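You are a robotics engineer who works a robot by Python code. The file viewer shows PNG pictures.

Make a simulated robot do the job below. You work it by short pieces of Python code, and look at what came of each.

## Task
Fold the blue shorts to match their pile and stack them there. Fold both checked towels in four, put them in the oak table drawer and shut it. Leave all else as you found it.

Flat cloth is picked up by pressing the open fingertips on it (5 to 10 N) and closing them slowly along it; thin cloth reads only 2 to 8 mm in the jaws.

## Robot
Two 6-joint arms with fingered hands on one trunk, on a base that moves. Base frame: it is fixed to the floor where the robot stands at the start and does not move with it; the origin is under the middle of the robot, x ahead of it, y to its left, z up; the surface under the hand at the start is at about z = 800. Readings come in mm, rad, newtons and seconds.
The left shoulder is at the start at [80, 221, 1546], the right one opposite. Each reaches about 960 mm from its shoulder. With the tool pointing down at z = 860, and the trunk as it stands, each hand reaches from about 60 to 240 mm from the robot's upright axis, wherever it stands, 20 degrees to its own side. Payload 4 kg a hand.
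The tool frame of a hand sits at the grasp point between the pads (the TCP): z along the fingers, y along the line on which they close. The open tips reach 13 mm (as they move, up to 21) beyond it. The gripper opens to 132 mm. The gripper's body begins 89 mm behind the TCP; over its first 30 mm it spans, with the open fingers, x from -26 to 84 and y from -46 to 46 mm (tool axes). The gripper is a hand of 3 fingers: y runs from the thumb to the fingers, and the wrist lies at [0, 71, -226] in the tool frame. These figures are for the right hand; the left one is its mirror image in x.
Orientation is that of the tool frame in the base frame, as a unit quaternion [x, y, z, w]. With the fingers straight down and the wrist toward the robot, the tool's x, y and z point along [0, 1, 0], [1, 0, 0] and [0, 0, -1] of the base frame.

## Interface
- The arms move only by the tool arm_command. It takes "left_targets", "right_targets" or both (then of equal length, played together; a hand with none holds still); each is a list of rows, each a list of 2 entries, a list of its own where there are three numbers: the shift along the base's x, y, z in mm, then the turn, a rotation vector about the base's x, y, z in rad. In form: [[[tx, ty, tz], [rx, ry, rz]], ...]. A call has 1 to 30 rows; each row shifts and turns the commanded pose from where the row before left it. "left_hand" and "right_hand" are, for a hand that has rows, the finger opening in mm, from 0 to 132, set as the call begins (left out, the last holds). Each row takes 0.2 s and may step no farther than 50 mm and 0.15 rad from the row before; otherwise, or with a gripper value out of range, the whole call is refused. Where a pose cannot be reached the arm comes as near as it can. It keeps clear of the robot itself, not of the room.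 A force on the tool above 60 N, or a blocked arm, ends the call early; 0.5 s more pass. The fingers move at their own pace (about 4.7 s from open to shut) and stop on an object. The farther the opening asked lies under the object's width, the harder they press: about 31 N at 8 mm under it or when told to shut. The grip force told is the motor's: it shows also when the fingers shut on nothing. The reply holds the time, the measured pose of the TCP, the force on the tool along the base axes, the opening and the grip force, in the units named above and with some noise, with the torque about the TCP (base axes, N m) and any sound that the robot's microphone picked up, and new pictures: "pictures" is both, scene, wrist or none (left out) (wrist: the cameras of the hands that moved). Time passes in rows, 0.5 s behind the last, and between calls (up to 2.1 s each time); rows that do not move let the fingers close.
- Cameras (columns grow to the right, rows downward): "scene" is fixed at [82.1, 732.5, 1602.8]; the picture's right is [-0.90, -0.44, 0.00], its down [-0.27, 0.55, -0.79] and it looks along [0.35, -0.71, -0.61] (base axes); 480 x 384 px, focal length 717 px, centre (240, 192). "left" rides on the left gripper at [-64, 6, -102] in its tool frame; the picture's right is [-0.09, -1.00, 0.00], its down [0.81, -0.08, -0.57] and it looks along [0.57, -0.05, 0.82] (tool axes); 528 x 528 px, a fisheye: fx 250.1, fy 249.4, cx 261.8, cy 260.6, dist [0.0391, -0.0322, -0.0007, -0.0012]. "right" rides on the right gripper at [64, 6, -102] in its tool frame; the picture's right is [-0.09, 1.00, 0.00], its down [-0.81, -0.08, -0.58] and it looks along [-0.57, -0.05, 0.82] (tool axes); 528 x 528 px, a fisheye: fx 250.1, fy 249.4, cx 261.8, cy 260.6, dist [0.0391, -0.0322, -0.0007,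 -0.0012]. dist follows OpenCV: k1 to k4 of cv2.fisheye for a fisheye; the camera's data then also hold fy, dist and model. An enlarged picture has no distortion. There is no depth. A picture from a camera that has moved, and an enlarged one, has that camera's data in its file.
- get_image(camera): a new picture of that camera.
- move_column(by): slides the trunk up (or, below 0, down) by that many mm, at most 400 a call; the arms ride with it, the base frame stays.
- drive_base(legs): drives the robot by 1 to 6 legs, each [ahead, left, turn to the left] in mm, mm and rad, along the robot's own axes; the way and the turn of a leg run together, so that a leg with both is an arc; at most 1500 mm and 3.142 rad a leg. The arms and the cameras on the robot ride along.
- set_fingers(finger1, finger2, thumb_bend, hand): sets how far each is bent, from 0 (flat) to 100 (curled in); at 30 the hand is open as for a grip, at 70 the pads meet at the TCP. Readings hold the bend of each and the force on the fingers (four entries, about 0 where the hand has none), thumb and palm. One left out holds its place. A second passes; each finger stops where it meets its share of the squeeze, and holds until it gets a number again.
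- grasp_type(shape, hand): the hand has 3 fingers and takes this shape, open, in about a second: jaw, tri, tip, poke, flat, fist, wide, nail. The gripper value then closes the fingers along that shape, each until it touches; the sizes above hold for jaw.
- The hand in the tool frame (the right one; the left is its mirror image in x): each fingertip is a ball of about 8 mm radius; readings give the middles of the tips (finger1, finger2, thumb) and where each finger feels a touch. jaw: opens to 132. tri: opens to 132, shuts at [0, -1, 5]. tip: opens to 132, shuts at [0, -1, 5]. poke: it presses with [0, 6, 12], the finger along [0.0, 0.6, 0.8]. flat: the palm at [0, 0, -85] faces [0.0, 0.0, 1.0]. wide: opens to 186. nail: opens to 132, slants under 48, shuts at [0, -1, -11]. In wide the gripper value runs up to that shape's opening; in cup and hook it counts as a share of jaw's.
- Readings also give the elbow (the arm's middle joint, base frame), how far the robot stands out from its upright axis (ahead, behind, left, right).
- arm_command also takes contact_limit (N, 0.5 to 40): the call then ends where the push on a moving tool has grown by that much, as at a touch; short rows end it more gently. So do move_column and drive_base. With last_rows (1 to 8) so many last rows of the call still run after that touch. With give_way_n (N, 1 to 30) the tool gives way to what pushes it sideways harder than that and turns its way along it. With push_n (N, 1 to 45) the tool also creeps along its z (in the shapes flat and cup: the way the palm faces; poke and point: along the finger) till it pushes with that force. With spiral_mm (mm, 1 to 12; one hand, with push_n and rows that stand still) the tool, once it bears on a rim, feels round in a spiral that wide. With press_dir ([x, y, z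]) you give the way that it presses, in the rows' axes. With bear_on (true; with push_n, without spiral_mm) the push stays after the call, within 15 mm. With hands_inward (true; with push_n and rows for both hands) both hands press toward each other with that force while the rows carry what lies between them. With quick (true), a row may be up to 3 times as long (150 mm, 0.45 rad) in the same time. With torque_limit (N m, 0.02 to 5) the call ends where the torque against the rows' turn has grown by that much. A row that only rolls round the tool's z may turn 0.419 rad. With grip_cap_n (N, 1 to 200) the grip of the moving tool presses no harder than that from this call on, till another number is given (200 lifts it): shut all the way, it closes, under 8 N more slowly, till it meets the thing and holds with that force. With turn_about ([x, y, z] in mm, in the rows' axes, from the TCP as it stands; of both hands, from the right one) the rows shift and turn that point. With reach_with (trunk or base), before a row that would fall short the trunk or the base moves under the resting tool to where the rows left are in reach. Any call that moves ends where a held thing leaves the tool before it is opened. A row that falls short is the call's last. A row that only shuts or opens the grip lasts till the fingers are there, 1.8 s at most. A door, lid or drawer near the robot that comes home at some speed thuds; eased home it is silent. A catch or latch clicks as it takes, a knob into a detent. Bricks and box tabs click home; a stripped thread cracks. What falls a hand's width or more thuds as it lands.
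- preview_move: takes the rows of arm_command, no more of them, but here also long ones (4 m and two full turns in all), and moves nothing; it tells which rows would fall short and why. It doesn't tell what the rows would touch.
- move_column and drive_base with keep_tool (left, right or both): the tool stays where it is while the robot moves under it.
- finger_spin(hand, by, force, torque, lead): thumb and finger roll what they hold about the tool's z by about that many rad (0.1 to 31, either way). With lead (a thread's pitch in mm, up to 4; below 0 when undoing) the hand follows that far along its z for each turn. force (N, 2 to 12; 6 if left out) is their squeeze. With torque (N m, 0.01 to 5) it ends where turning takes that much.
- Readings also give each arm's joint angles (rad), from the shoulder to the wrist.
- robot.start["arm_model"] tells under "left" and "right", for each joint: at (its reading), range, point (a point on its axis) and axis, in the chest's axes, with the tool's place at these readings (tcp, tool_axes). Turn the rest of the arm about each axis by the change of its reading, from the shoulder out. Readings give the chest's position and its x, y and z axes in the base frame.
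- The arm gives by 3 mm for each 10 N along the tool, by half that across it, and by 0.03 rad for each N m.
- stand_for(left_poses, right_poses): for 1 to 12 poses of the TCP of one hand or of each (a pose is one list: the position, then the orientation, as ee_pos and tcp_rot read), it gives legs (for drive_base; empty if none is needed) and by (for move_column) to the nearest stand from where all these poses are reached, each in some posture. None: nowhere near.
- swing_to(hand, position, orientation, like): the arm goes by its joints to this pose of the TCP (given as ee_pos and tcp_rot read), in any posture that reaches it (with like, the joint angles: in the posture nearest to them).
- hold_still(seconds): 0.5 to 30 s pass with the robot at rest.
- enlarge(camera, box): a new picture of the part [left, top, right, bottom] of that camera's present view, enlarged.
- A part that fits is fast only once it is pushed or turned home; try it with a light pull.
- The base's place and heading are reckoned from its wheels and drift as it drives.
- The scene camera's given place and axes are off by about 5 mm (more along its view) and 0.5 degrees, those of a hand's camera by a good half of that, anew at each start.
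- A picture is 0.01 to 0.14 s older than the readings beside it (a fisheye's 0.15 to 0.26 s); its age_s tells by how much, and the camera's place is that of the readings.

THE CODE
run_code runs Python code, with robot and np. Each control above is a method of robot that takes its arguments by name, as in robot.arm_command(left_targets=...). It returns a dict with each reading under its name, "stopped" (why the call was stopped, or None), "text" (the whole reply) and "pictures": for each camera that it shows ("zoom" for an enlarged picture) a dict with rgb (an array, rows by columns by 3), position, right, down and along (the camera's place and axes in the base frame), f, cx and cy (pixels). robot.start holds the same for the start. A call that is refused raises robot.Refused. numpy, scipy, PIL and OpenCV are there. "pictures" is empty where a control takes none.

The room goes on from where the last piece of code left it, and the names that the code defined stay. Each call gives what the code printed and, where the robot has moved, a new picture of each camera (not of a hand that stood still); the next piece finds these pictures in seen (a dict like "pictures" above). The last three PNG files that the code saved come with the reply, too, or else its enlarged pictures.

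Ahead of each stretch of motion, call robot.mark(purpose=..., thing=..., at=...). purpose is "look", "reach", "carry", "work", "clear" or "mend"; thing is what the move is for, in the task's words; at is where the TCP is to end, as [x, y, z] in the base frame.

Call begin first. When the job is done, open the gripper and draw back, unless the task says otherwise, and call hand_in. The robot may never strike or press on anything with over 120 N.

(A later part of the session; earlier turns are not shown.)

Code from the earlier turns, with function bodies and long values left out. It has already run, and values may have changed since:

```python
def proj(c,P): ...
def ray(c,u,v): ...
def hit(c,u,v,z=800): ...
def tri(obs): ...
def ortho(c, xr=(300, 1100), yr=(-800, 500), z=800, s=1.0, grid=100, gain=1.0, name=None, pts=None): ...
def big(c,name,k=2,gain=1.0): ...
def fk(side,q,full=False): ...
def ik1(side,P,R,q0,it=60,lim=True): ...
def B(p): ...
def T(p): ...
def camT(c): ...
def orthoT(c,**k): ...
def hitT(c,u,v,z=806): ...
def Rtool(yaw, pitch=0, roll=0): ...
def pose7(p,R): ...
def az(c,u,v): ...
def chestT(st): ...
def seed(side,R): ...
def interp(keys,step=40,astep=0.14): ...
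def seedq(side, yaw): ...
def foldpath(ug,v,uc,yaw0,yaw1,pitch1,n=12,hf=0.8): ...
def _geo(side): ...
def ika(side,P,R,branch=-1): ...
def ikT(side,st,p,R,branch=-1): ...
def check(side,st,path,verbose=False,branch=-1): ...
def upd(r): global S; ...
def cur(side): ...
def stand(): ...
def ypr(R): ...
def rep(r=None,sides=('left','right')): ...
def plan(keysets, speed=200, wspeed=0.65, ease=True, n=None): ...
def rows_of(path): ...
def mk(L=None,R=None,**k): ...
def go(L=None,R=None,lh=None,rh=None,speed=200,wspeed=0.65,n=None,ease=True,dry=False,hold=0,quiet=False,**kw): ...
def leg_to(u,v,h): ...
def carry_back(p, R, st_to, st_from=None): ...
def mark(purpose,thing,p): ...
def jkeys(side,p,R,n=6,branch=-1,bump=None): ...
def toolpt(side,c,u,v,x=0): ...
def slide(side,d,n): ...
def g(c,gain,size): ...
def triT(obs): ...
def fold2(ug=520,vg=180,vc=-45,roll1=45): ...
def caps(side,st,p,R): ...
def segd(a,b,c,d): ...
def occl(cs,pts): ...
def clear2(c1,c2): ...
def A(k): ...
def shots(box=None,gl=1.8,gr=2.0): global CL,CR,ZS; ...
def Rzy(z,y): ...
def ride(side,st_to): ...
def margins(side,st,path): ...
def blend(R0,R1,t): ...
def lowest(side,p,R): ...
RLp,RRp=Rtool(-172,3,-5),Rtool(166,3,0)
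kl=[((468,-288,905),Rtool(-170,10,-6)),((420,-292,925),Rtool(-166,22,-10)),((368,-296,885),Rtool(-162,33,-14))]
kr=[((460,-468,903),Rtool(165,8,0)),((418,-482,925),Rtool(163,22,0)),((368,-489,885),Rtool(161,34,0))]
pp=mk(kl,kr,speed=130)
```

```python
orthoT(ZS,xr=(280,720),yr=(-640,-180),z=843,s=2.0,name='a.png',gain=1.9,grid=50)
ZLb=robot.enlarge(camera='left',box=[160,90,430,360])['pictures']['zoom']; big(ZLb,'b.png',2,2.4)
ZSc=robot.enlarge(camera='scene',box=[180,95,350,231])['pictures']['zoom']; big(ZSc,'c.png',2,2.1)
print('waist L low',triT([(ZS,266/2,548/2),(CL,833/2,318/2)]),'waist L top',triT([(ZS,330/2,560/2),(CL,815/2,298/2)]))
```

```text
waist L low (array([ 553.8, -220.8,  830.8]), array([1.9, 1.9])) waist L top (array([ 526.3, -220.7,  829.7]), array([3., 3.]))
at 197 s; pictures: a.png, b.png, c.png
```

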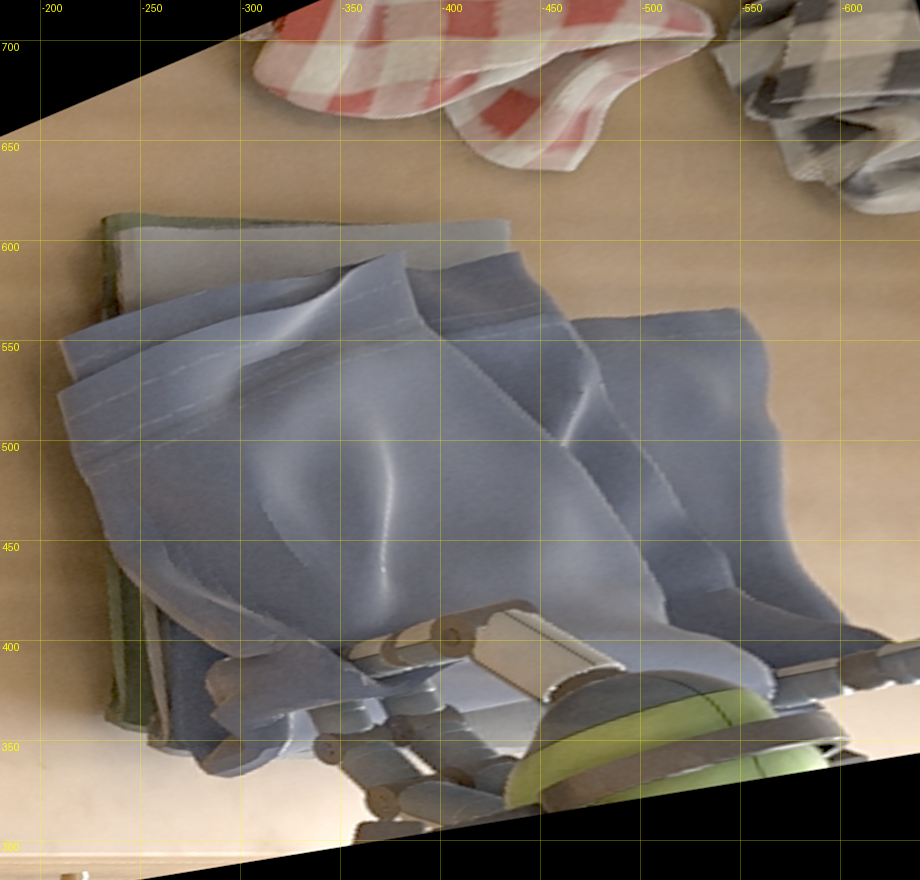

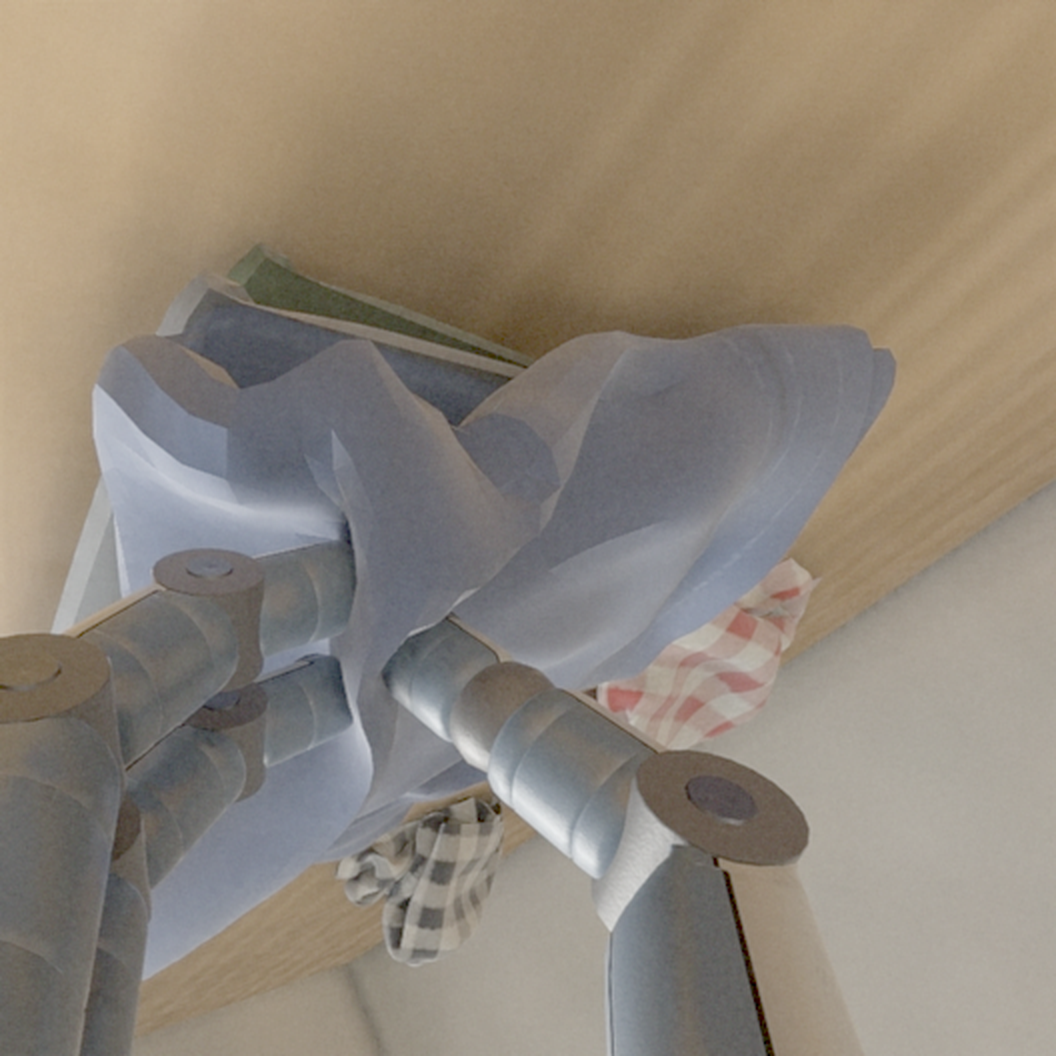

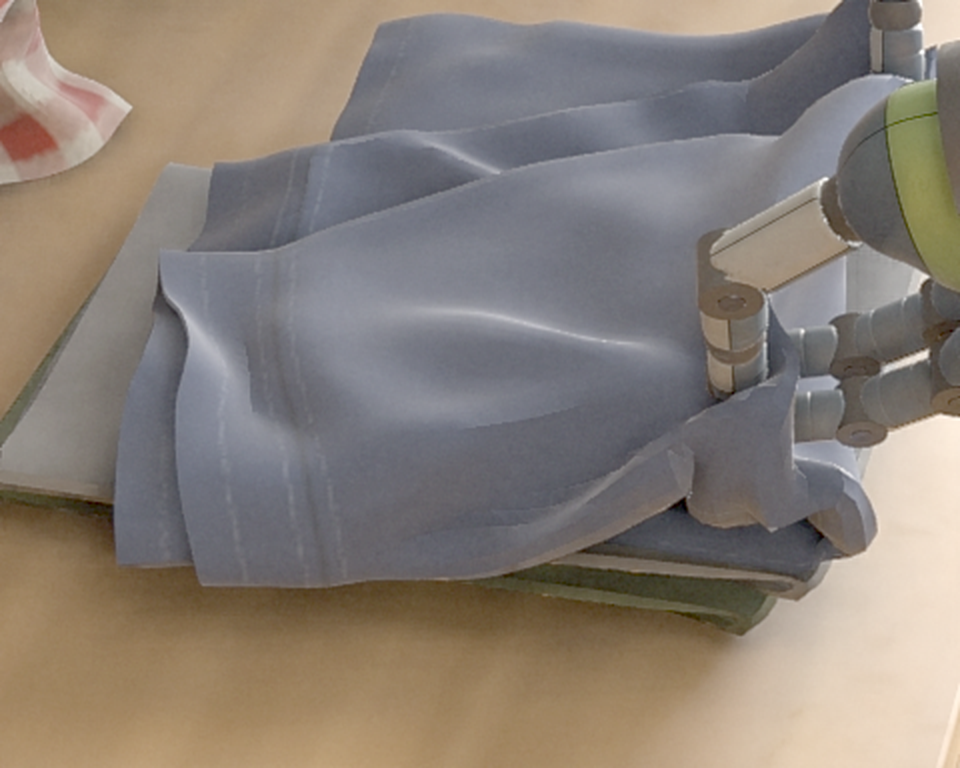

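```python
r=go(L=[((372,-292,868),None)],R=[((366,-487,864),Rtool(161,40,0))],n=2,quiet=True)
r=go(L=[(None,None)],R=[(None,None)],lh=32,rh=34,n=1,hold=2,quiet=True)
RLw=Rzy((.05,-.68,-.73),(-.1,-.73,.68)); RRw=Rtool(100,8,18)
kl=[((362,-285,900),None),((400,-255,935),blend(cur('left')[1],RLw,.3)),((520,-195,895),RLw)]
kr=[((355,-490,895),None),((410,-470,935),blend(cur('right')[1],RRw,.3)),((565,-392,900),RRw)]
pp=mk(kl,kr,speed=170); print(len(pp['left']),[check(s,stand(),p) for s,p in pp.items()], min(clear2(caps('left',stand(),*a),caps('right',stand(),*b)) for a,b in zip(pp['left'],pp['right'])))
print(clear2(caps('left',stand(),(530,-240,838),RLw),caps('right',stand(),(570,-372,858),RRw)))
assert min(margins(s,stand(),p)[0] for s,p in pp.items())>0.1
mark('mend','blue shorts',(565,-392,900))
r=go(L=kl,R=kr,lh=40,rh=40,speed=170,quiet=True,hold=1)
shots([140,70,360,246],2.0,2.2)
```

```text
| left joints allow a turn about the tool's z of: [1.047, -4.887]
  | right joints allow a turn about the tool's z of: [5.236, -0.524]
left [ 372.3 -293.4  868.6] [-152.2   34.   -14.6] F [-1.2 -5.9  1.6] gap 0.0 grip 31.6 ff [0.1, 0.0, 0.0, 0.0, 0.1, 0.0] q [-1.02 -0.41  1.81 -1.26 -1.1  -1.12]
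right [ 365.6 -486.6  864.3] [155.7  40.   -0. ] F [-0.4  3.9  2.6] gap 7.8 grip 30.9 ff [0.0, 0.1, 0.1, 0.0, 0.0, 0.0] q [-0.66 -0.64  1.85 -1.62 -0.86 -1.05]
stand [  -6.3 -316.3    0.1 1474.8] t 197.9
  | left joints allow a turn about the tool's z of: [1.047, -4.887]
  | right joints allow a turn about the tool's z of: [5.236, -0.524]
left [ 371.7 -294.5  870.5] [-152.2   34.2  -15. ] F [-1.4 -0.3  1.3] gap 33.0 grip 0.1 ff [0.1, 0.0, 0.1, 0.0, 0.0, 0.0] q [-1.02 -0.41  1.82 -1.26 -1.1  -1.12]
right [ 365.6 -486.2  864.5] [155.7  40.1   0.2] F [-0.2 -0.8  1.1] gap 33.3 grip 0.1 ff [0.0, 0.0, 0.0, 0.1, 0.1, 0.0] q [-0.66 -0.64  1.85 -1.62 -0.86 -1.05]
stand [  -6.3 -316.3    0.1 1474.7] t 200.9
15 ['D 419..565 margin 0.43 (j5@14) jump 0.16 elz 1097 elu -20..157 elv -99..15', 'D 422..582 margin 0.40 (j5@14) jump 0.17 elz 1098 elu -86..193 elv -666..-499'] 90.03136141081566
77.93445854835096
  | left joints allow a turn about the tool's z of: [1.222, -0.698]
  | right joints allow a turn about the tool's z of: [0.698, -1.396]
left [ 520.8 -191.5  890.8] [-97.3   2.8 -43. ] F [-1.3 -1.2 -0.2] gap 40.1 grip 0.1 ff [0.1, 0.0, 0.0, 0.0, 0.0, 0.0] q [ 0.    0.12  1.56  0.05 -1.59 -1.62]
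right [ 565.5 -393.6  898.6] [100.4   8.   18.3] F [-1.2 -0.6  1.9] gap 38.4 grip 0.1 ff [0.0, 0.0, 0.0, 0.0, 0.0, 0.1] q [-0.3   0.22  1.5  -0.43 -1.62 -1.4 ]
stand [  -6.3 -316.3    0.1 1474.7] t 204.4
at 204 s; pictures: scene, right, left, a.png, b.png, c.png
```

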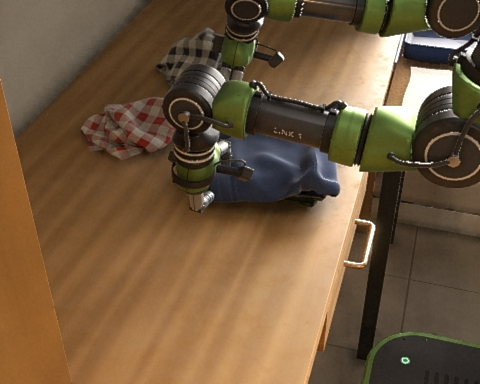

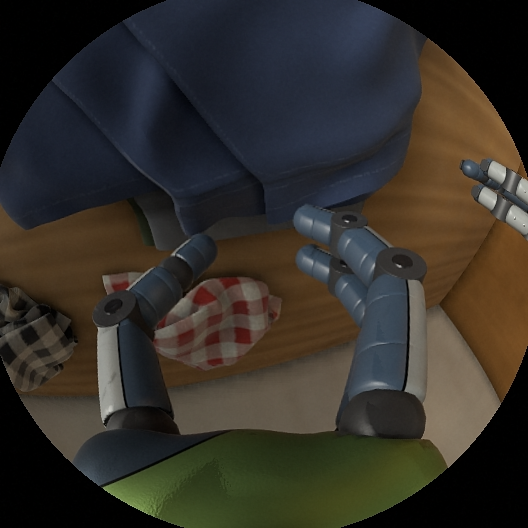

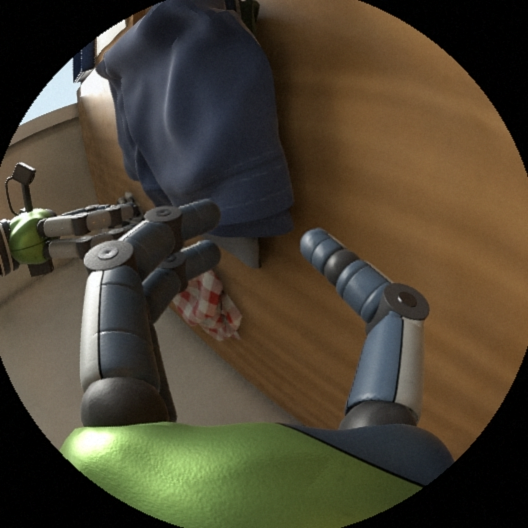

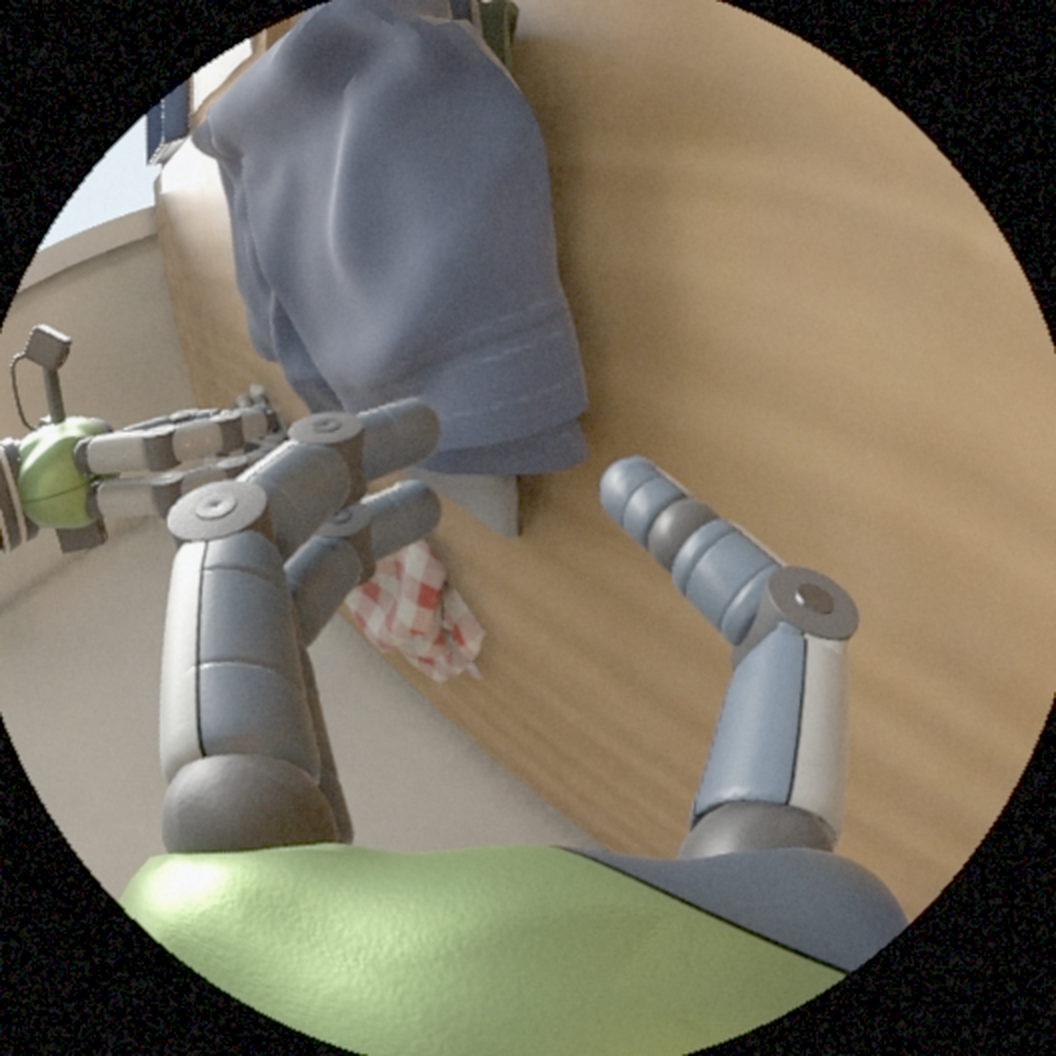

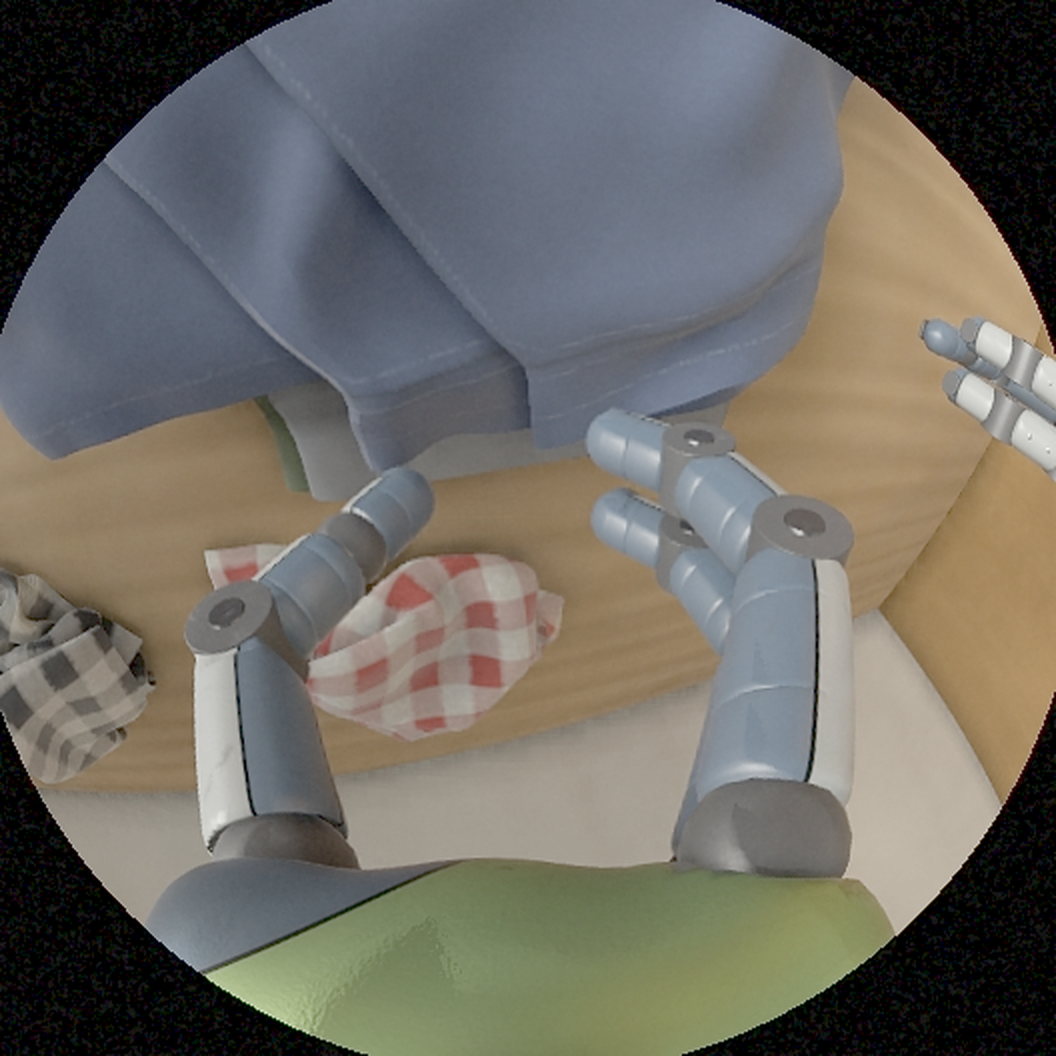

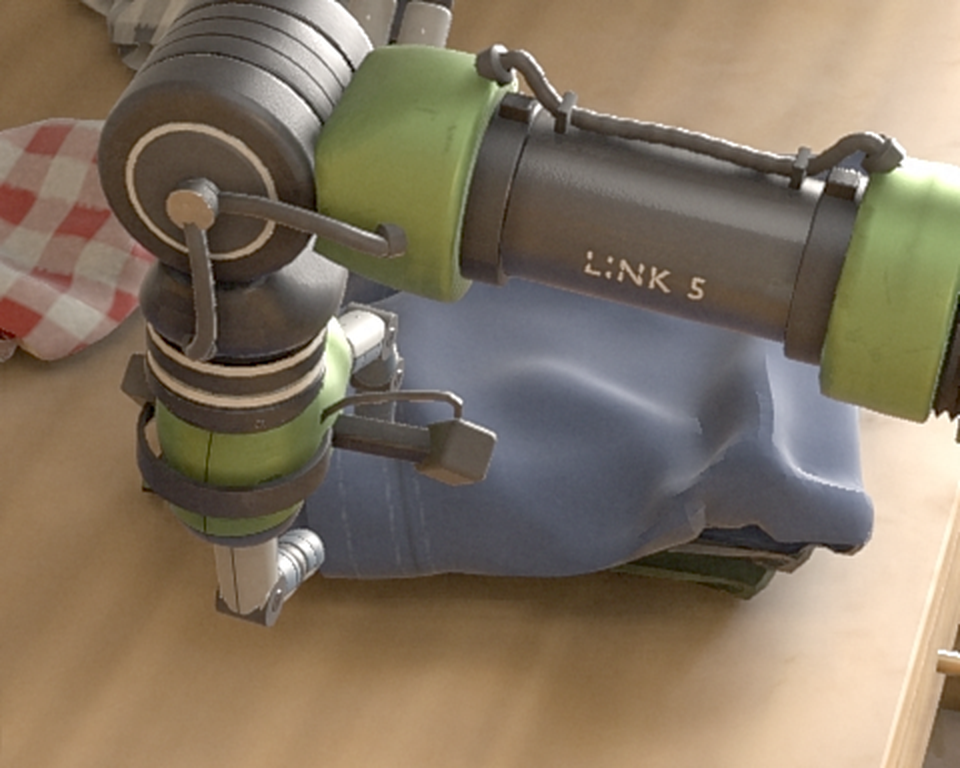

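```python
print('L top',triT([(ZS,325/2,577/2),(CL,588/2,405/2)]))
for z in (805,815,825): print(z,'L top',hitT(CL,588/2,405/2,z).round(),'L low',hitT(CL,588/2,457/2,z).round(),'band',hitT(CL,565/2,298/2,z).round())
print('R top',triT([(CR,533/2,447/2),(ZSc,160/2,252/2)]),'notch',triT([(CR,527/2,368/2),(ZSc,285/2,250/2)]))
print('R inner',triT([(CR,378/2,470/2),(ZSc,214/2,164/2)]))
print('pile corners',hitT(CR,315/2,498/2,829).round(),hitT(CL,518/2,535/2,829).round())
```

```text
L top (array([ 528.4, -221.2,  823. ]), array([1.2, 1.2]))
805 L top [ 537. -233.  805.] L low [ 561. -231.  805.] band [ 494. -248.  805.]
815 L top [ 531. -226.  815.] L low [ 554. -224.  815.] band [ 491. -240.  815.]
825 L top [ 526. -219.  825.] L low [ 547. -218.  825.] band [ 488. -232.  825.]
R top (array([ 590. , -371.5,  847.4]), array([1.5, 1.5])) notch (array([ 551.4, -379.3,  853.2]), array([2.4, 2.4]))
R inner (array([ 589.1, -426.3,  850. ]), array([1., 1.]))
pile corners [ 612. -452.  829.] [ 602. -251.  829.]
at 204 s; pictures: none, as the robot has not moved
```

```python
RLw=Rzy((0,-.57,-.82),(-.2,-.80,.57)); RRw=Rtool(98,4,6)
kl=[((512,-211,853),RLw),((509,-227,832),RLw)]; kr=[((570,-368,878),RRw),((571,-363,855),RRw)]
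pp=mk(kl,kr,speed=110); print(len(pp['left']),[check(s,stand(),p) for s,p in pp.items()], min(clear2(caps('left',stand(),*a),caps('right',stand(),*b)) for a,b in zip(pp['left'],pp['right'])))
assert min(margins(s,stand(),p)[0] for s,p in pp.items())>0.1
mark('mend','blue shorts',(571,-375,855))
r=go(L=kl,R=kr,speed=110,quiet=True)
shots([140,70,360,246],2.0,2.2)
```

```text
6 ['D 571..597 margin 0.43 (j5@0) jump 0.06 elz 1107 elu 156..162 elv -108..-95', 'D 583..650 margin 0.32 (j5@3) jump 0.12 elz 1120 elu 195..238 elv -500..-460'] 68.5630301333367
  | left joints allow a turn about the tool's z of: [1.222, -1.396]
  | right joints allow a turn about the tool's z of: [4.363, -1.571]
left [ 509.  -226.4  832.2] [-104.1    0.   -34.8] F [-1.1 -0.2 -0.4] gap 40.1 grip 0.0 ff [0.0, 0.1, 0.0, 0.0, 0.1, 0.1] q [-0.15  0.11  1.44 -0.1  -1.42 -1.57]
right [ 570.7 -363.7  854.7] [98.   3.9  5.6] F [-0.3 -0.2  1.8] gap 38.8 grip 0.1 ff [0.0, 0.1, 0.0, 0.0, 0.0, 0.0] q [-0.44  0.37  1.15 -0.6  -1.64 -1.25]
stand [  -6.3 -316.3    0.1 1474.7] t 206.7
at 207 s; pictures: scene, right, left, a.png, b.png, c.png
```

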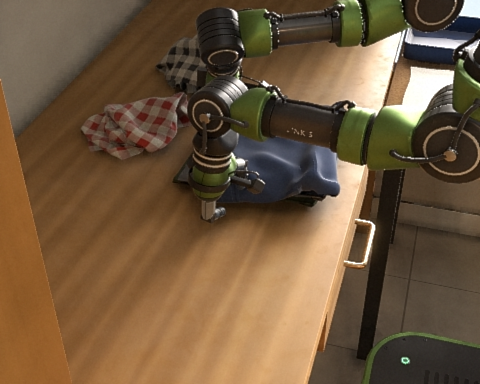

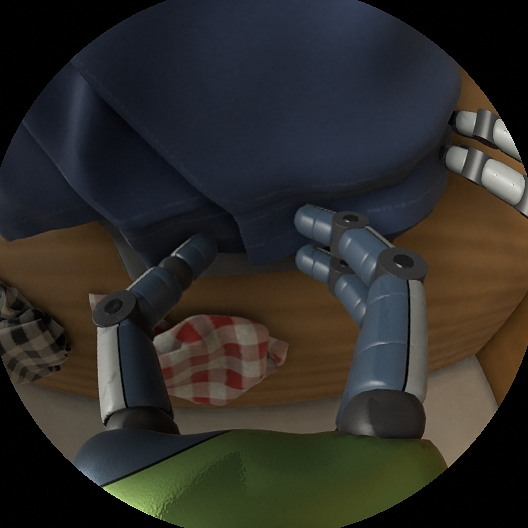

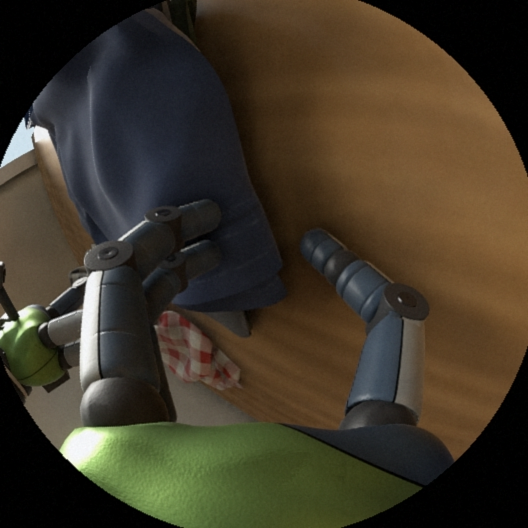

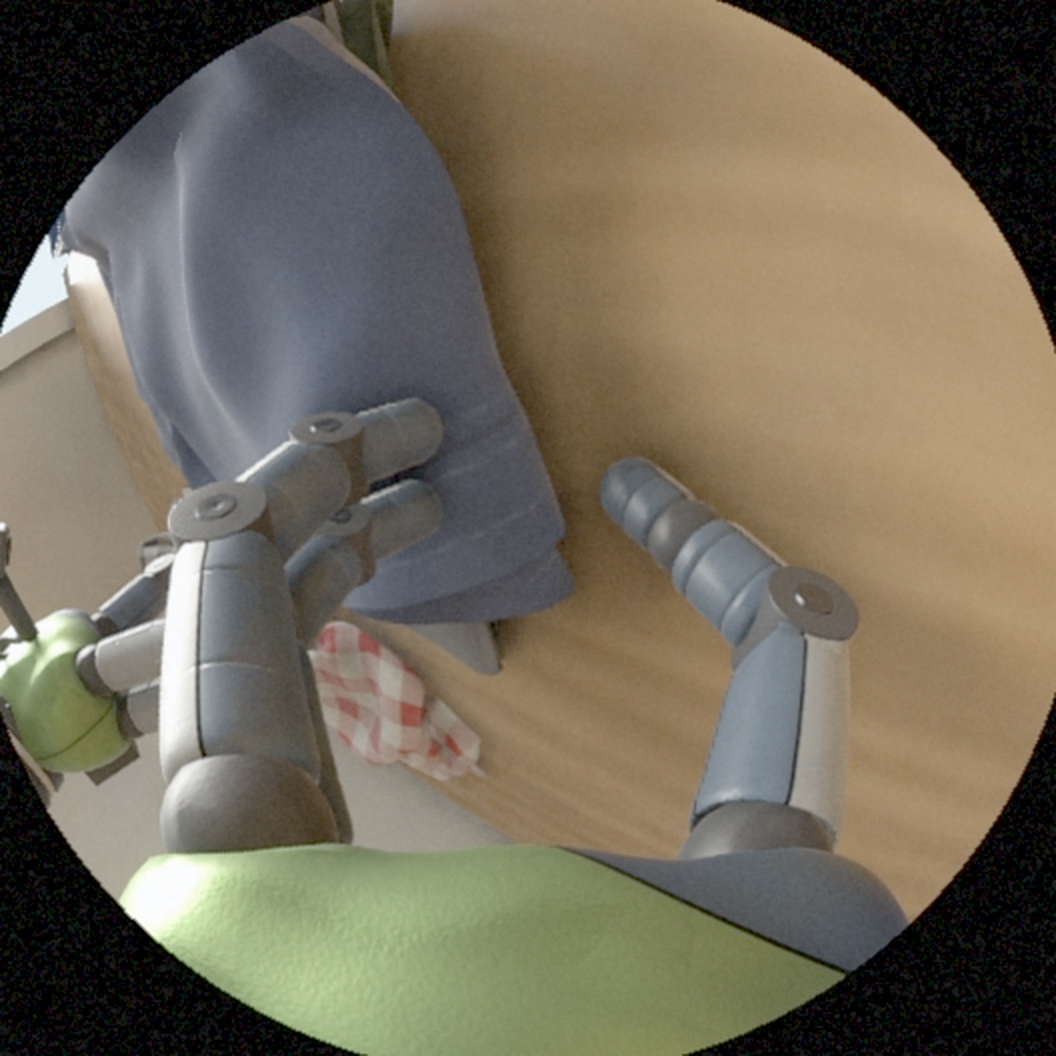

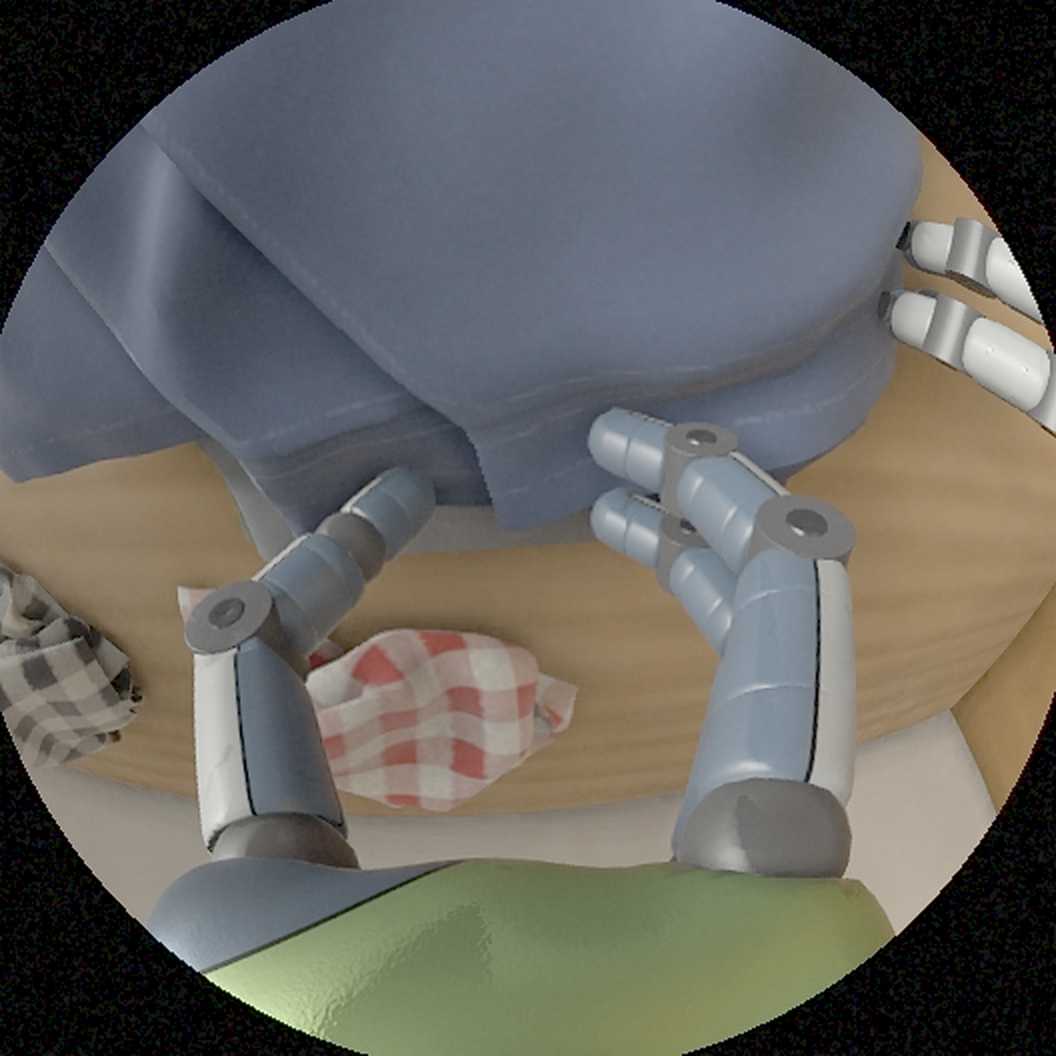

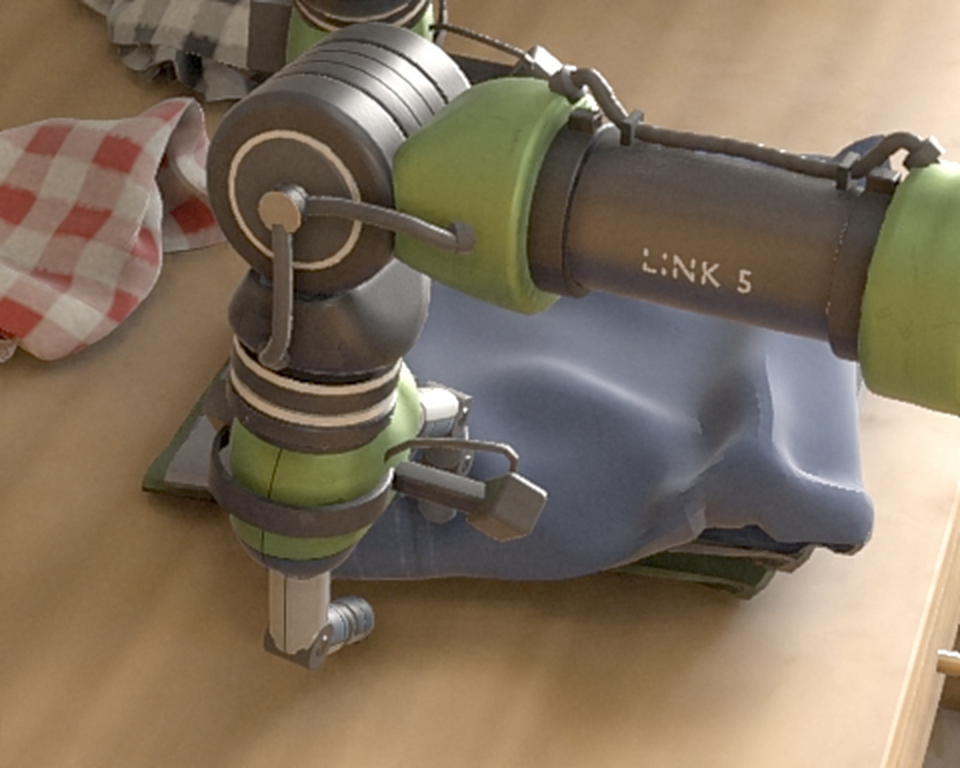

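```python
kl=[((508,-236,833),None),((507,-241,838),None)]; kr=[((567,-366,852.5),None),((566,-369,852.5),None)]
r=go(L=kl,R=kr,lh=0,rh=0,n=7,ease=False,hold=3,quiet=True)
shots([140,70,360,246],2.0,2.2)
```

```text
| left joints allow a turn about the tool's z of: [1.222, -1.222]
  | right joints allow a turn about the tool's z of: [4.363, -1.571]
left [ 506.9 -241.3  838.3] [-104.1    0.   -34.8] F [-1.  -0.4 -0.7] gap 0.0 grip 30.7 ff [0.0, 0.0, 0.0, 0.0, 0.1, 0.0] q [-0.19  0.11  1.45 -0.1  -1.44 -1.54]
right [ 566.3 -369.   853.1] [97.9  3.9  5.5] F [-0.1  0.4  3.1] gap 0.0 grip 31.5 ff [0.1, 0.1, 0.0, 0.1, 0.0, 0.0] q [-0.43  0.36  1.18 -0.61 -1.64 -1.25]
stand [  -6.3 -316.3    0.1 1474.7] t 209.4
at 210 s; pictures: scene, right, left, a.png, b.png, c.png
```

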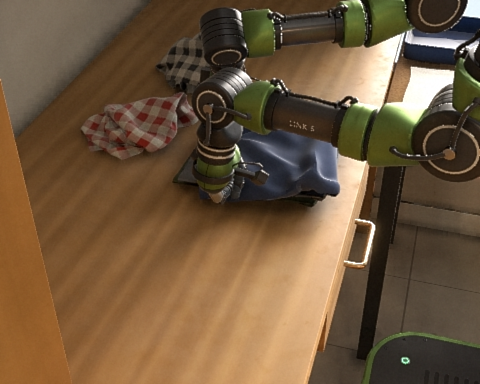

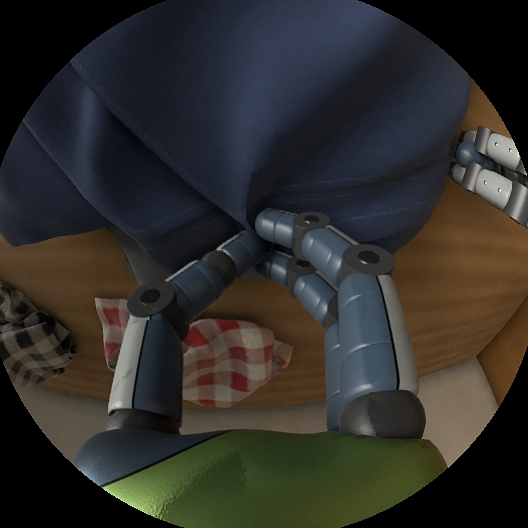

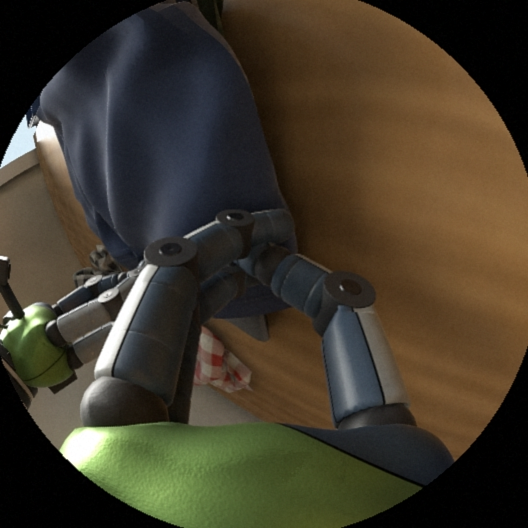

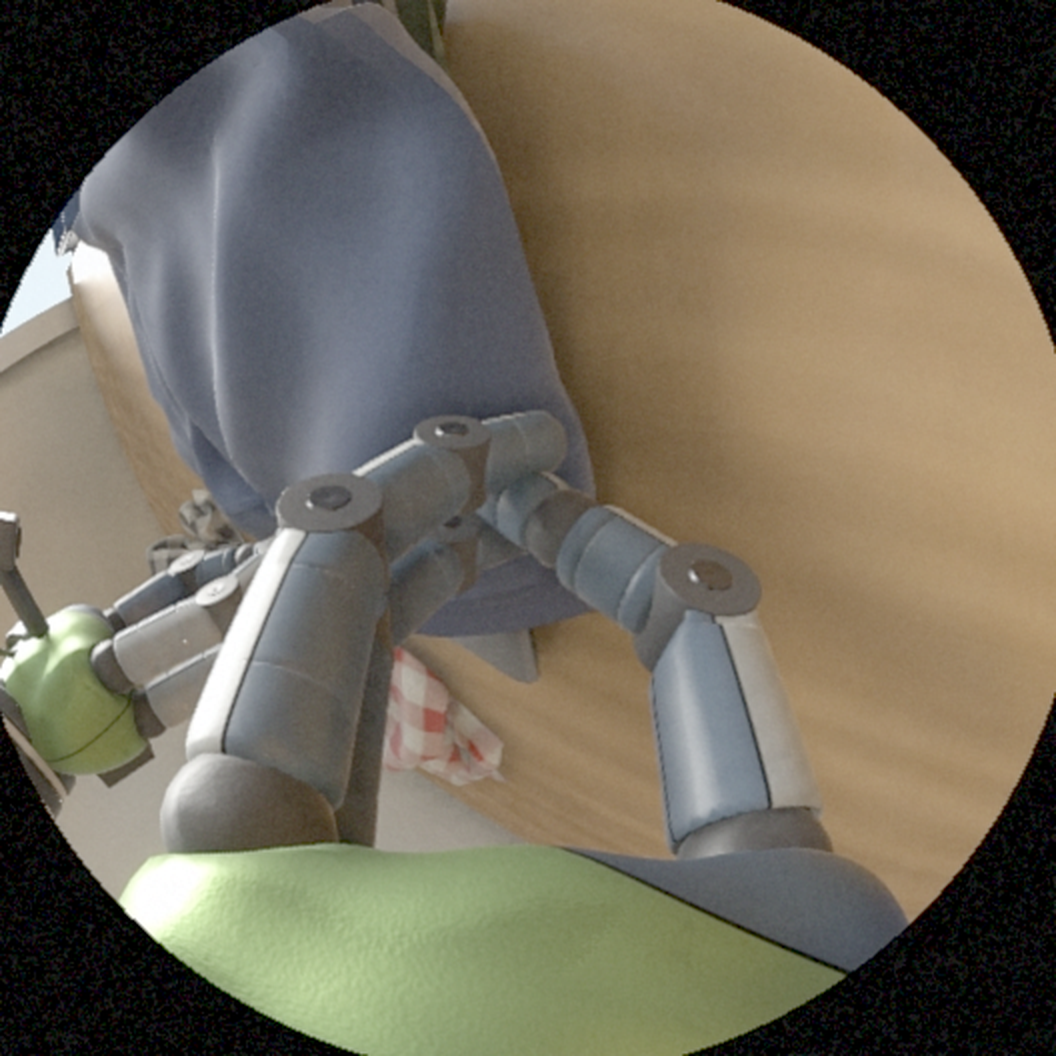

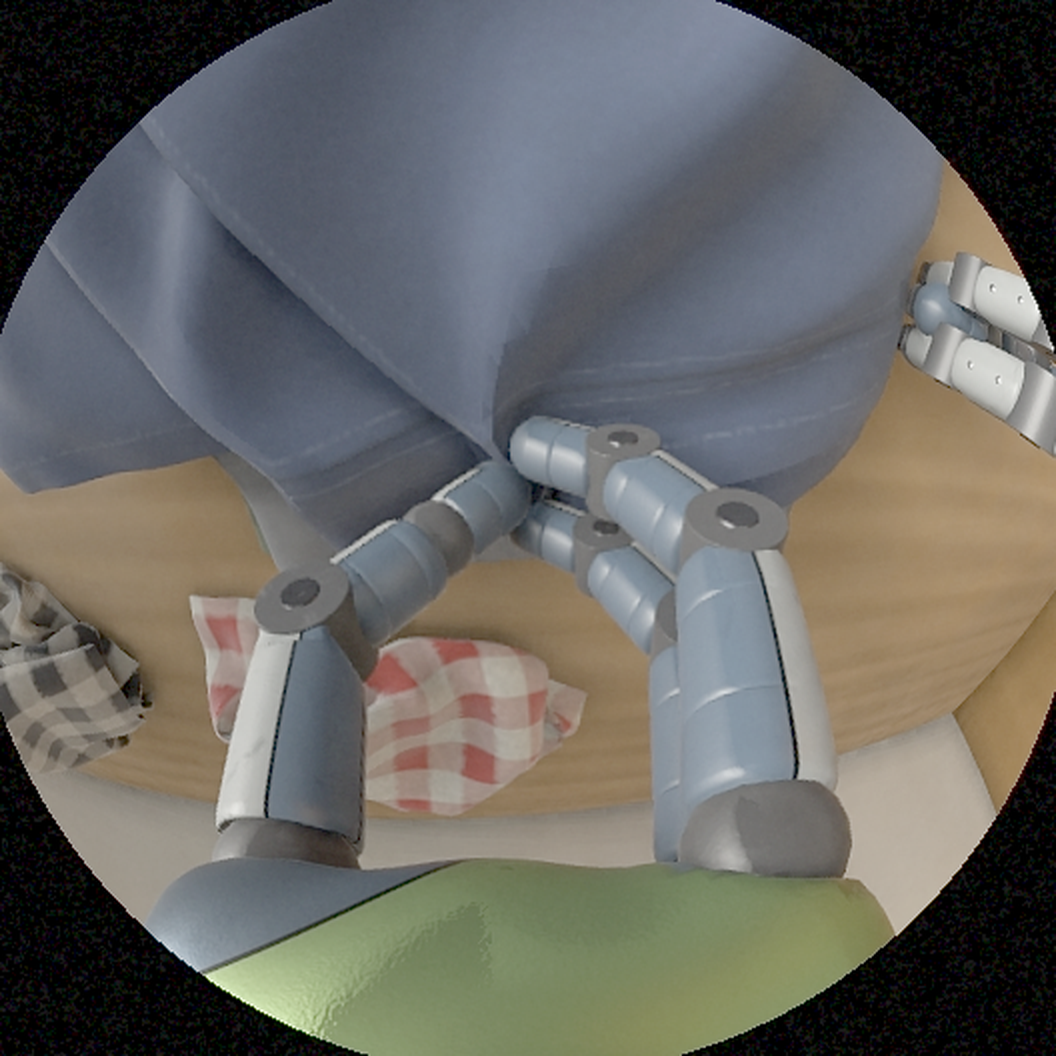

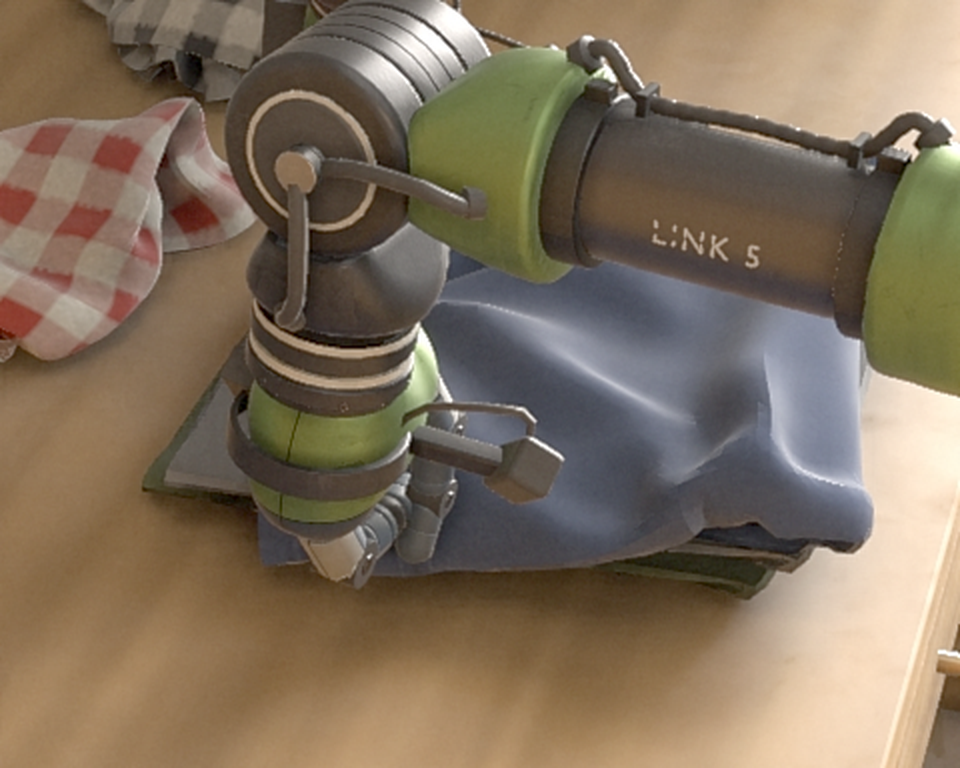

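```python
kl=[((512,-225,862),None),((535,-235,895),Rtool(-150,5,-12))]; kr=[((575,-392,878),None),((590,-433,866),Rtool(95,4,14))]
pp=mk(kl,kr,speed=110); print(len(pp['left']),[check(s,stand(),p) for s,p in pp.items()], min(clear2(caps('left',stand(),*a),caps('right',stand(),*b)) for a,b in zip(pp['left'],pp['right'])))
assert min(margins(s,stand(),p)[0] for s,p in pp.items())>0.1
mark('mend','blue shorts',(590,-433,866))
r=go(L=kl,R=kr,lh=46,speed=110,quiet=True)
shots([140,70,360,246],2.0,2.2)
```

```text
11 ['D 538..592 margin 0.51 (j5@2) jump 0.08 elz 1102 elu 128..156 elv -115..-107', 'D 628..647 margin 0.34 (j5@2) jump 0.05 elz 1136 elu 232..235 elv -499..-463'] 57.008699700666966
  | left joints allow a turn about the tool's z of: [0.524, -1.396]
  | right joints allow a turn about the tool's z of: [1.222, -1.396]
left [ 535.8 -235.5  895.5] [-149.6    5.   -11.9] F [-1.3 -0.3 -1.2] gap 44.5 grip 0.0 ff [0.1, 0.0, 0.0, 0.0, 0.1, 0.1] q [-0.34  0.04  1.69 -0.41 -1.16 -2.13]
right [ 589.6 -433.2  865.9] [95.3  4.1 14. ] F [-1.4 -0.3  2.4] gap 0.0 grip 31.0 ff [0.1, 0.1, 0.0, 0.0, 0.0, 0.1] q [-0.23  0.33  1.27 -0.47 -1.58 -1.4 ]
stand [  -6.3 -316.3    0.1 1474.7] t 213.3
at 213 s; pictures: scene, right, left, a.png, b.png, c.png
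```

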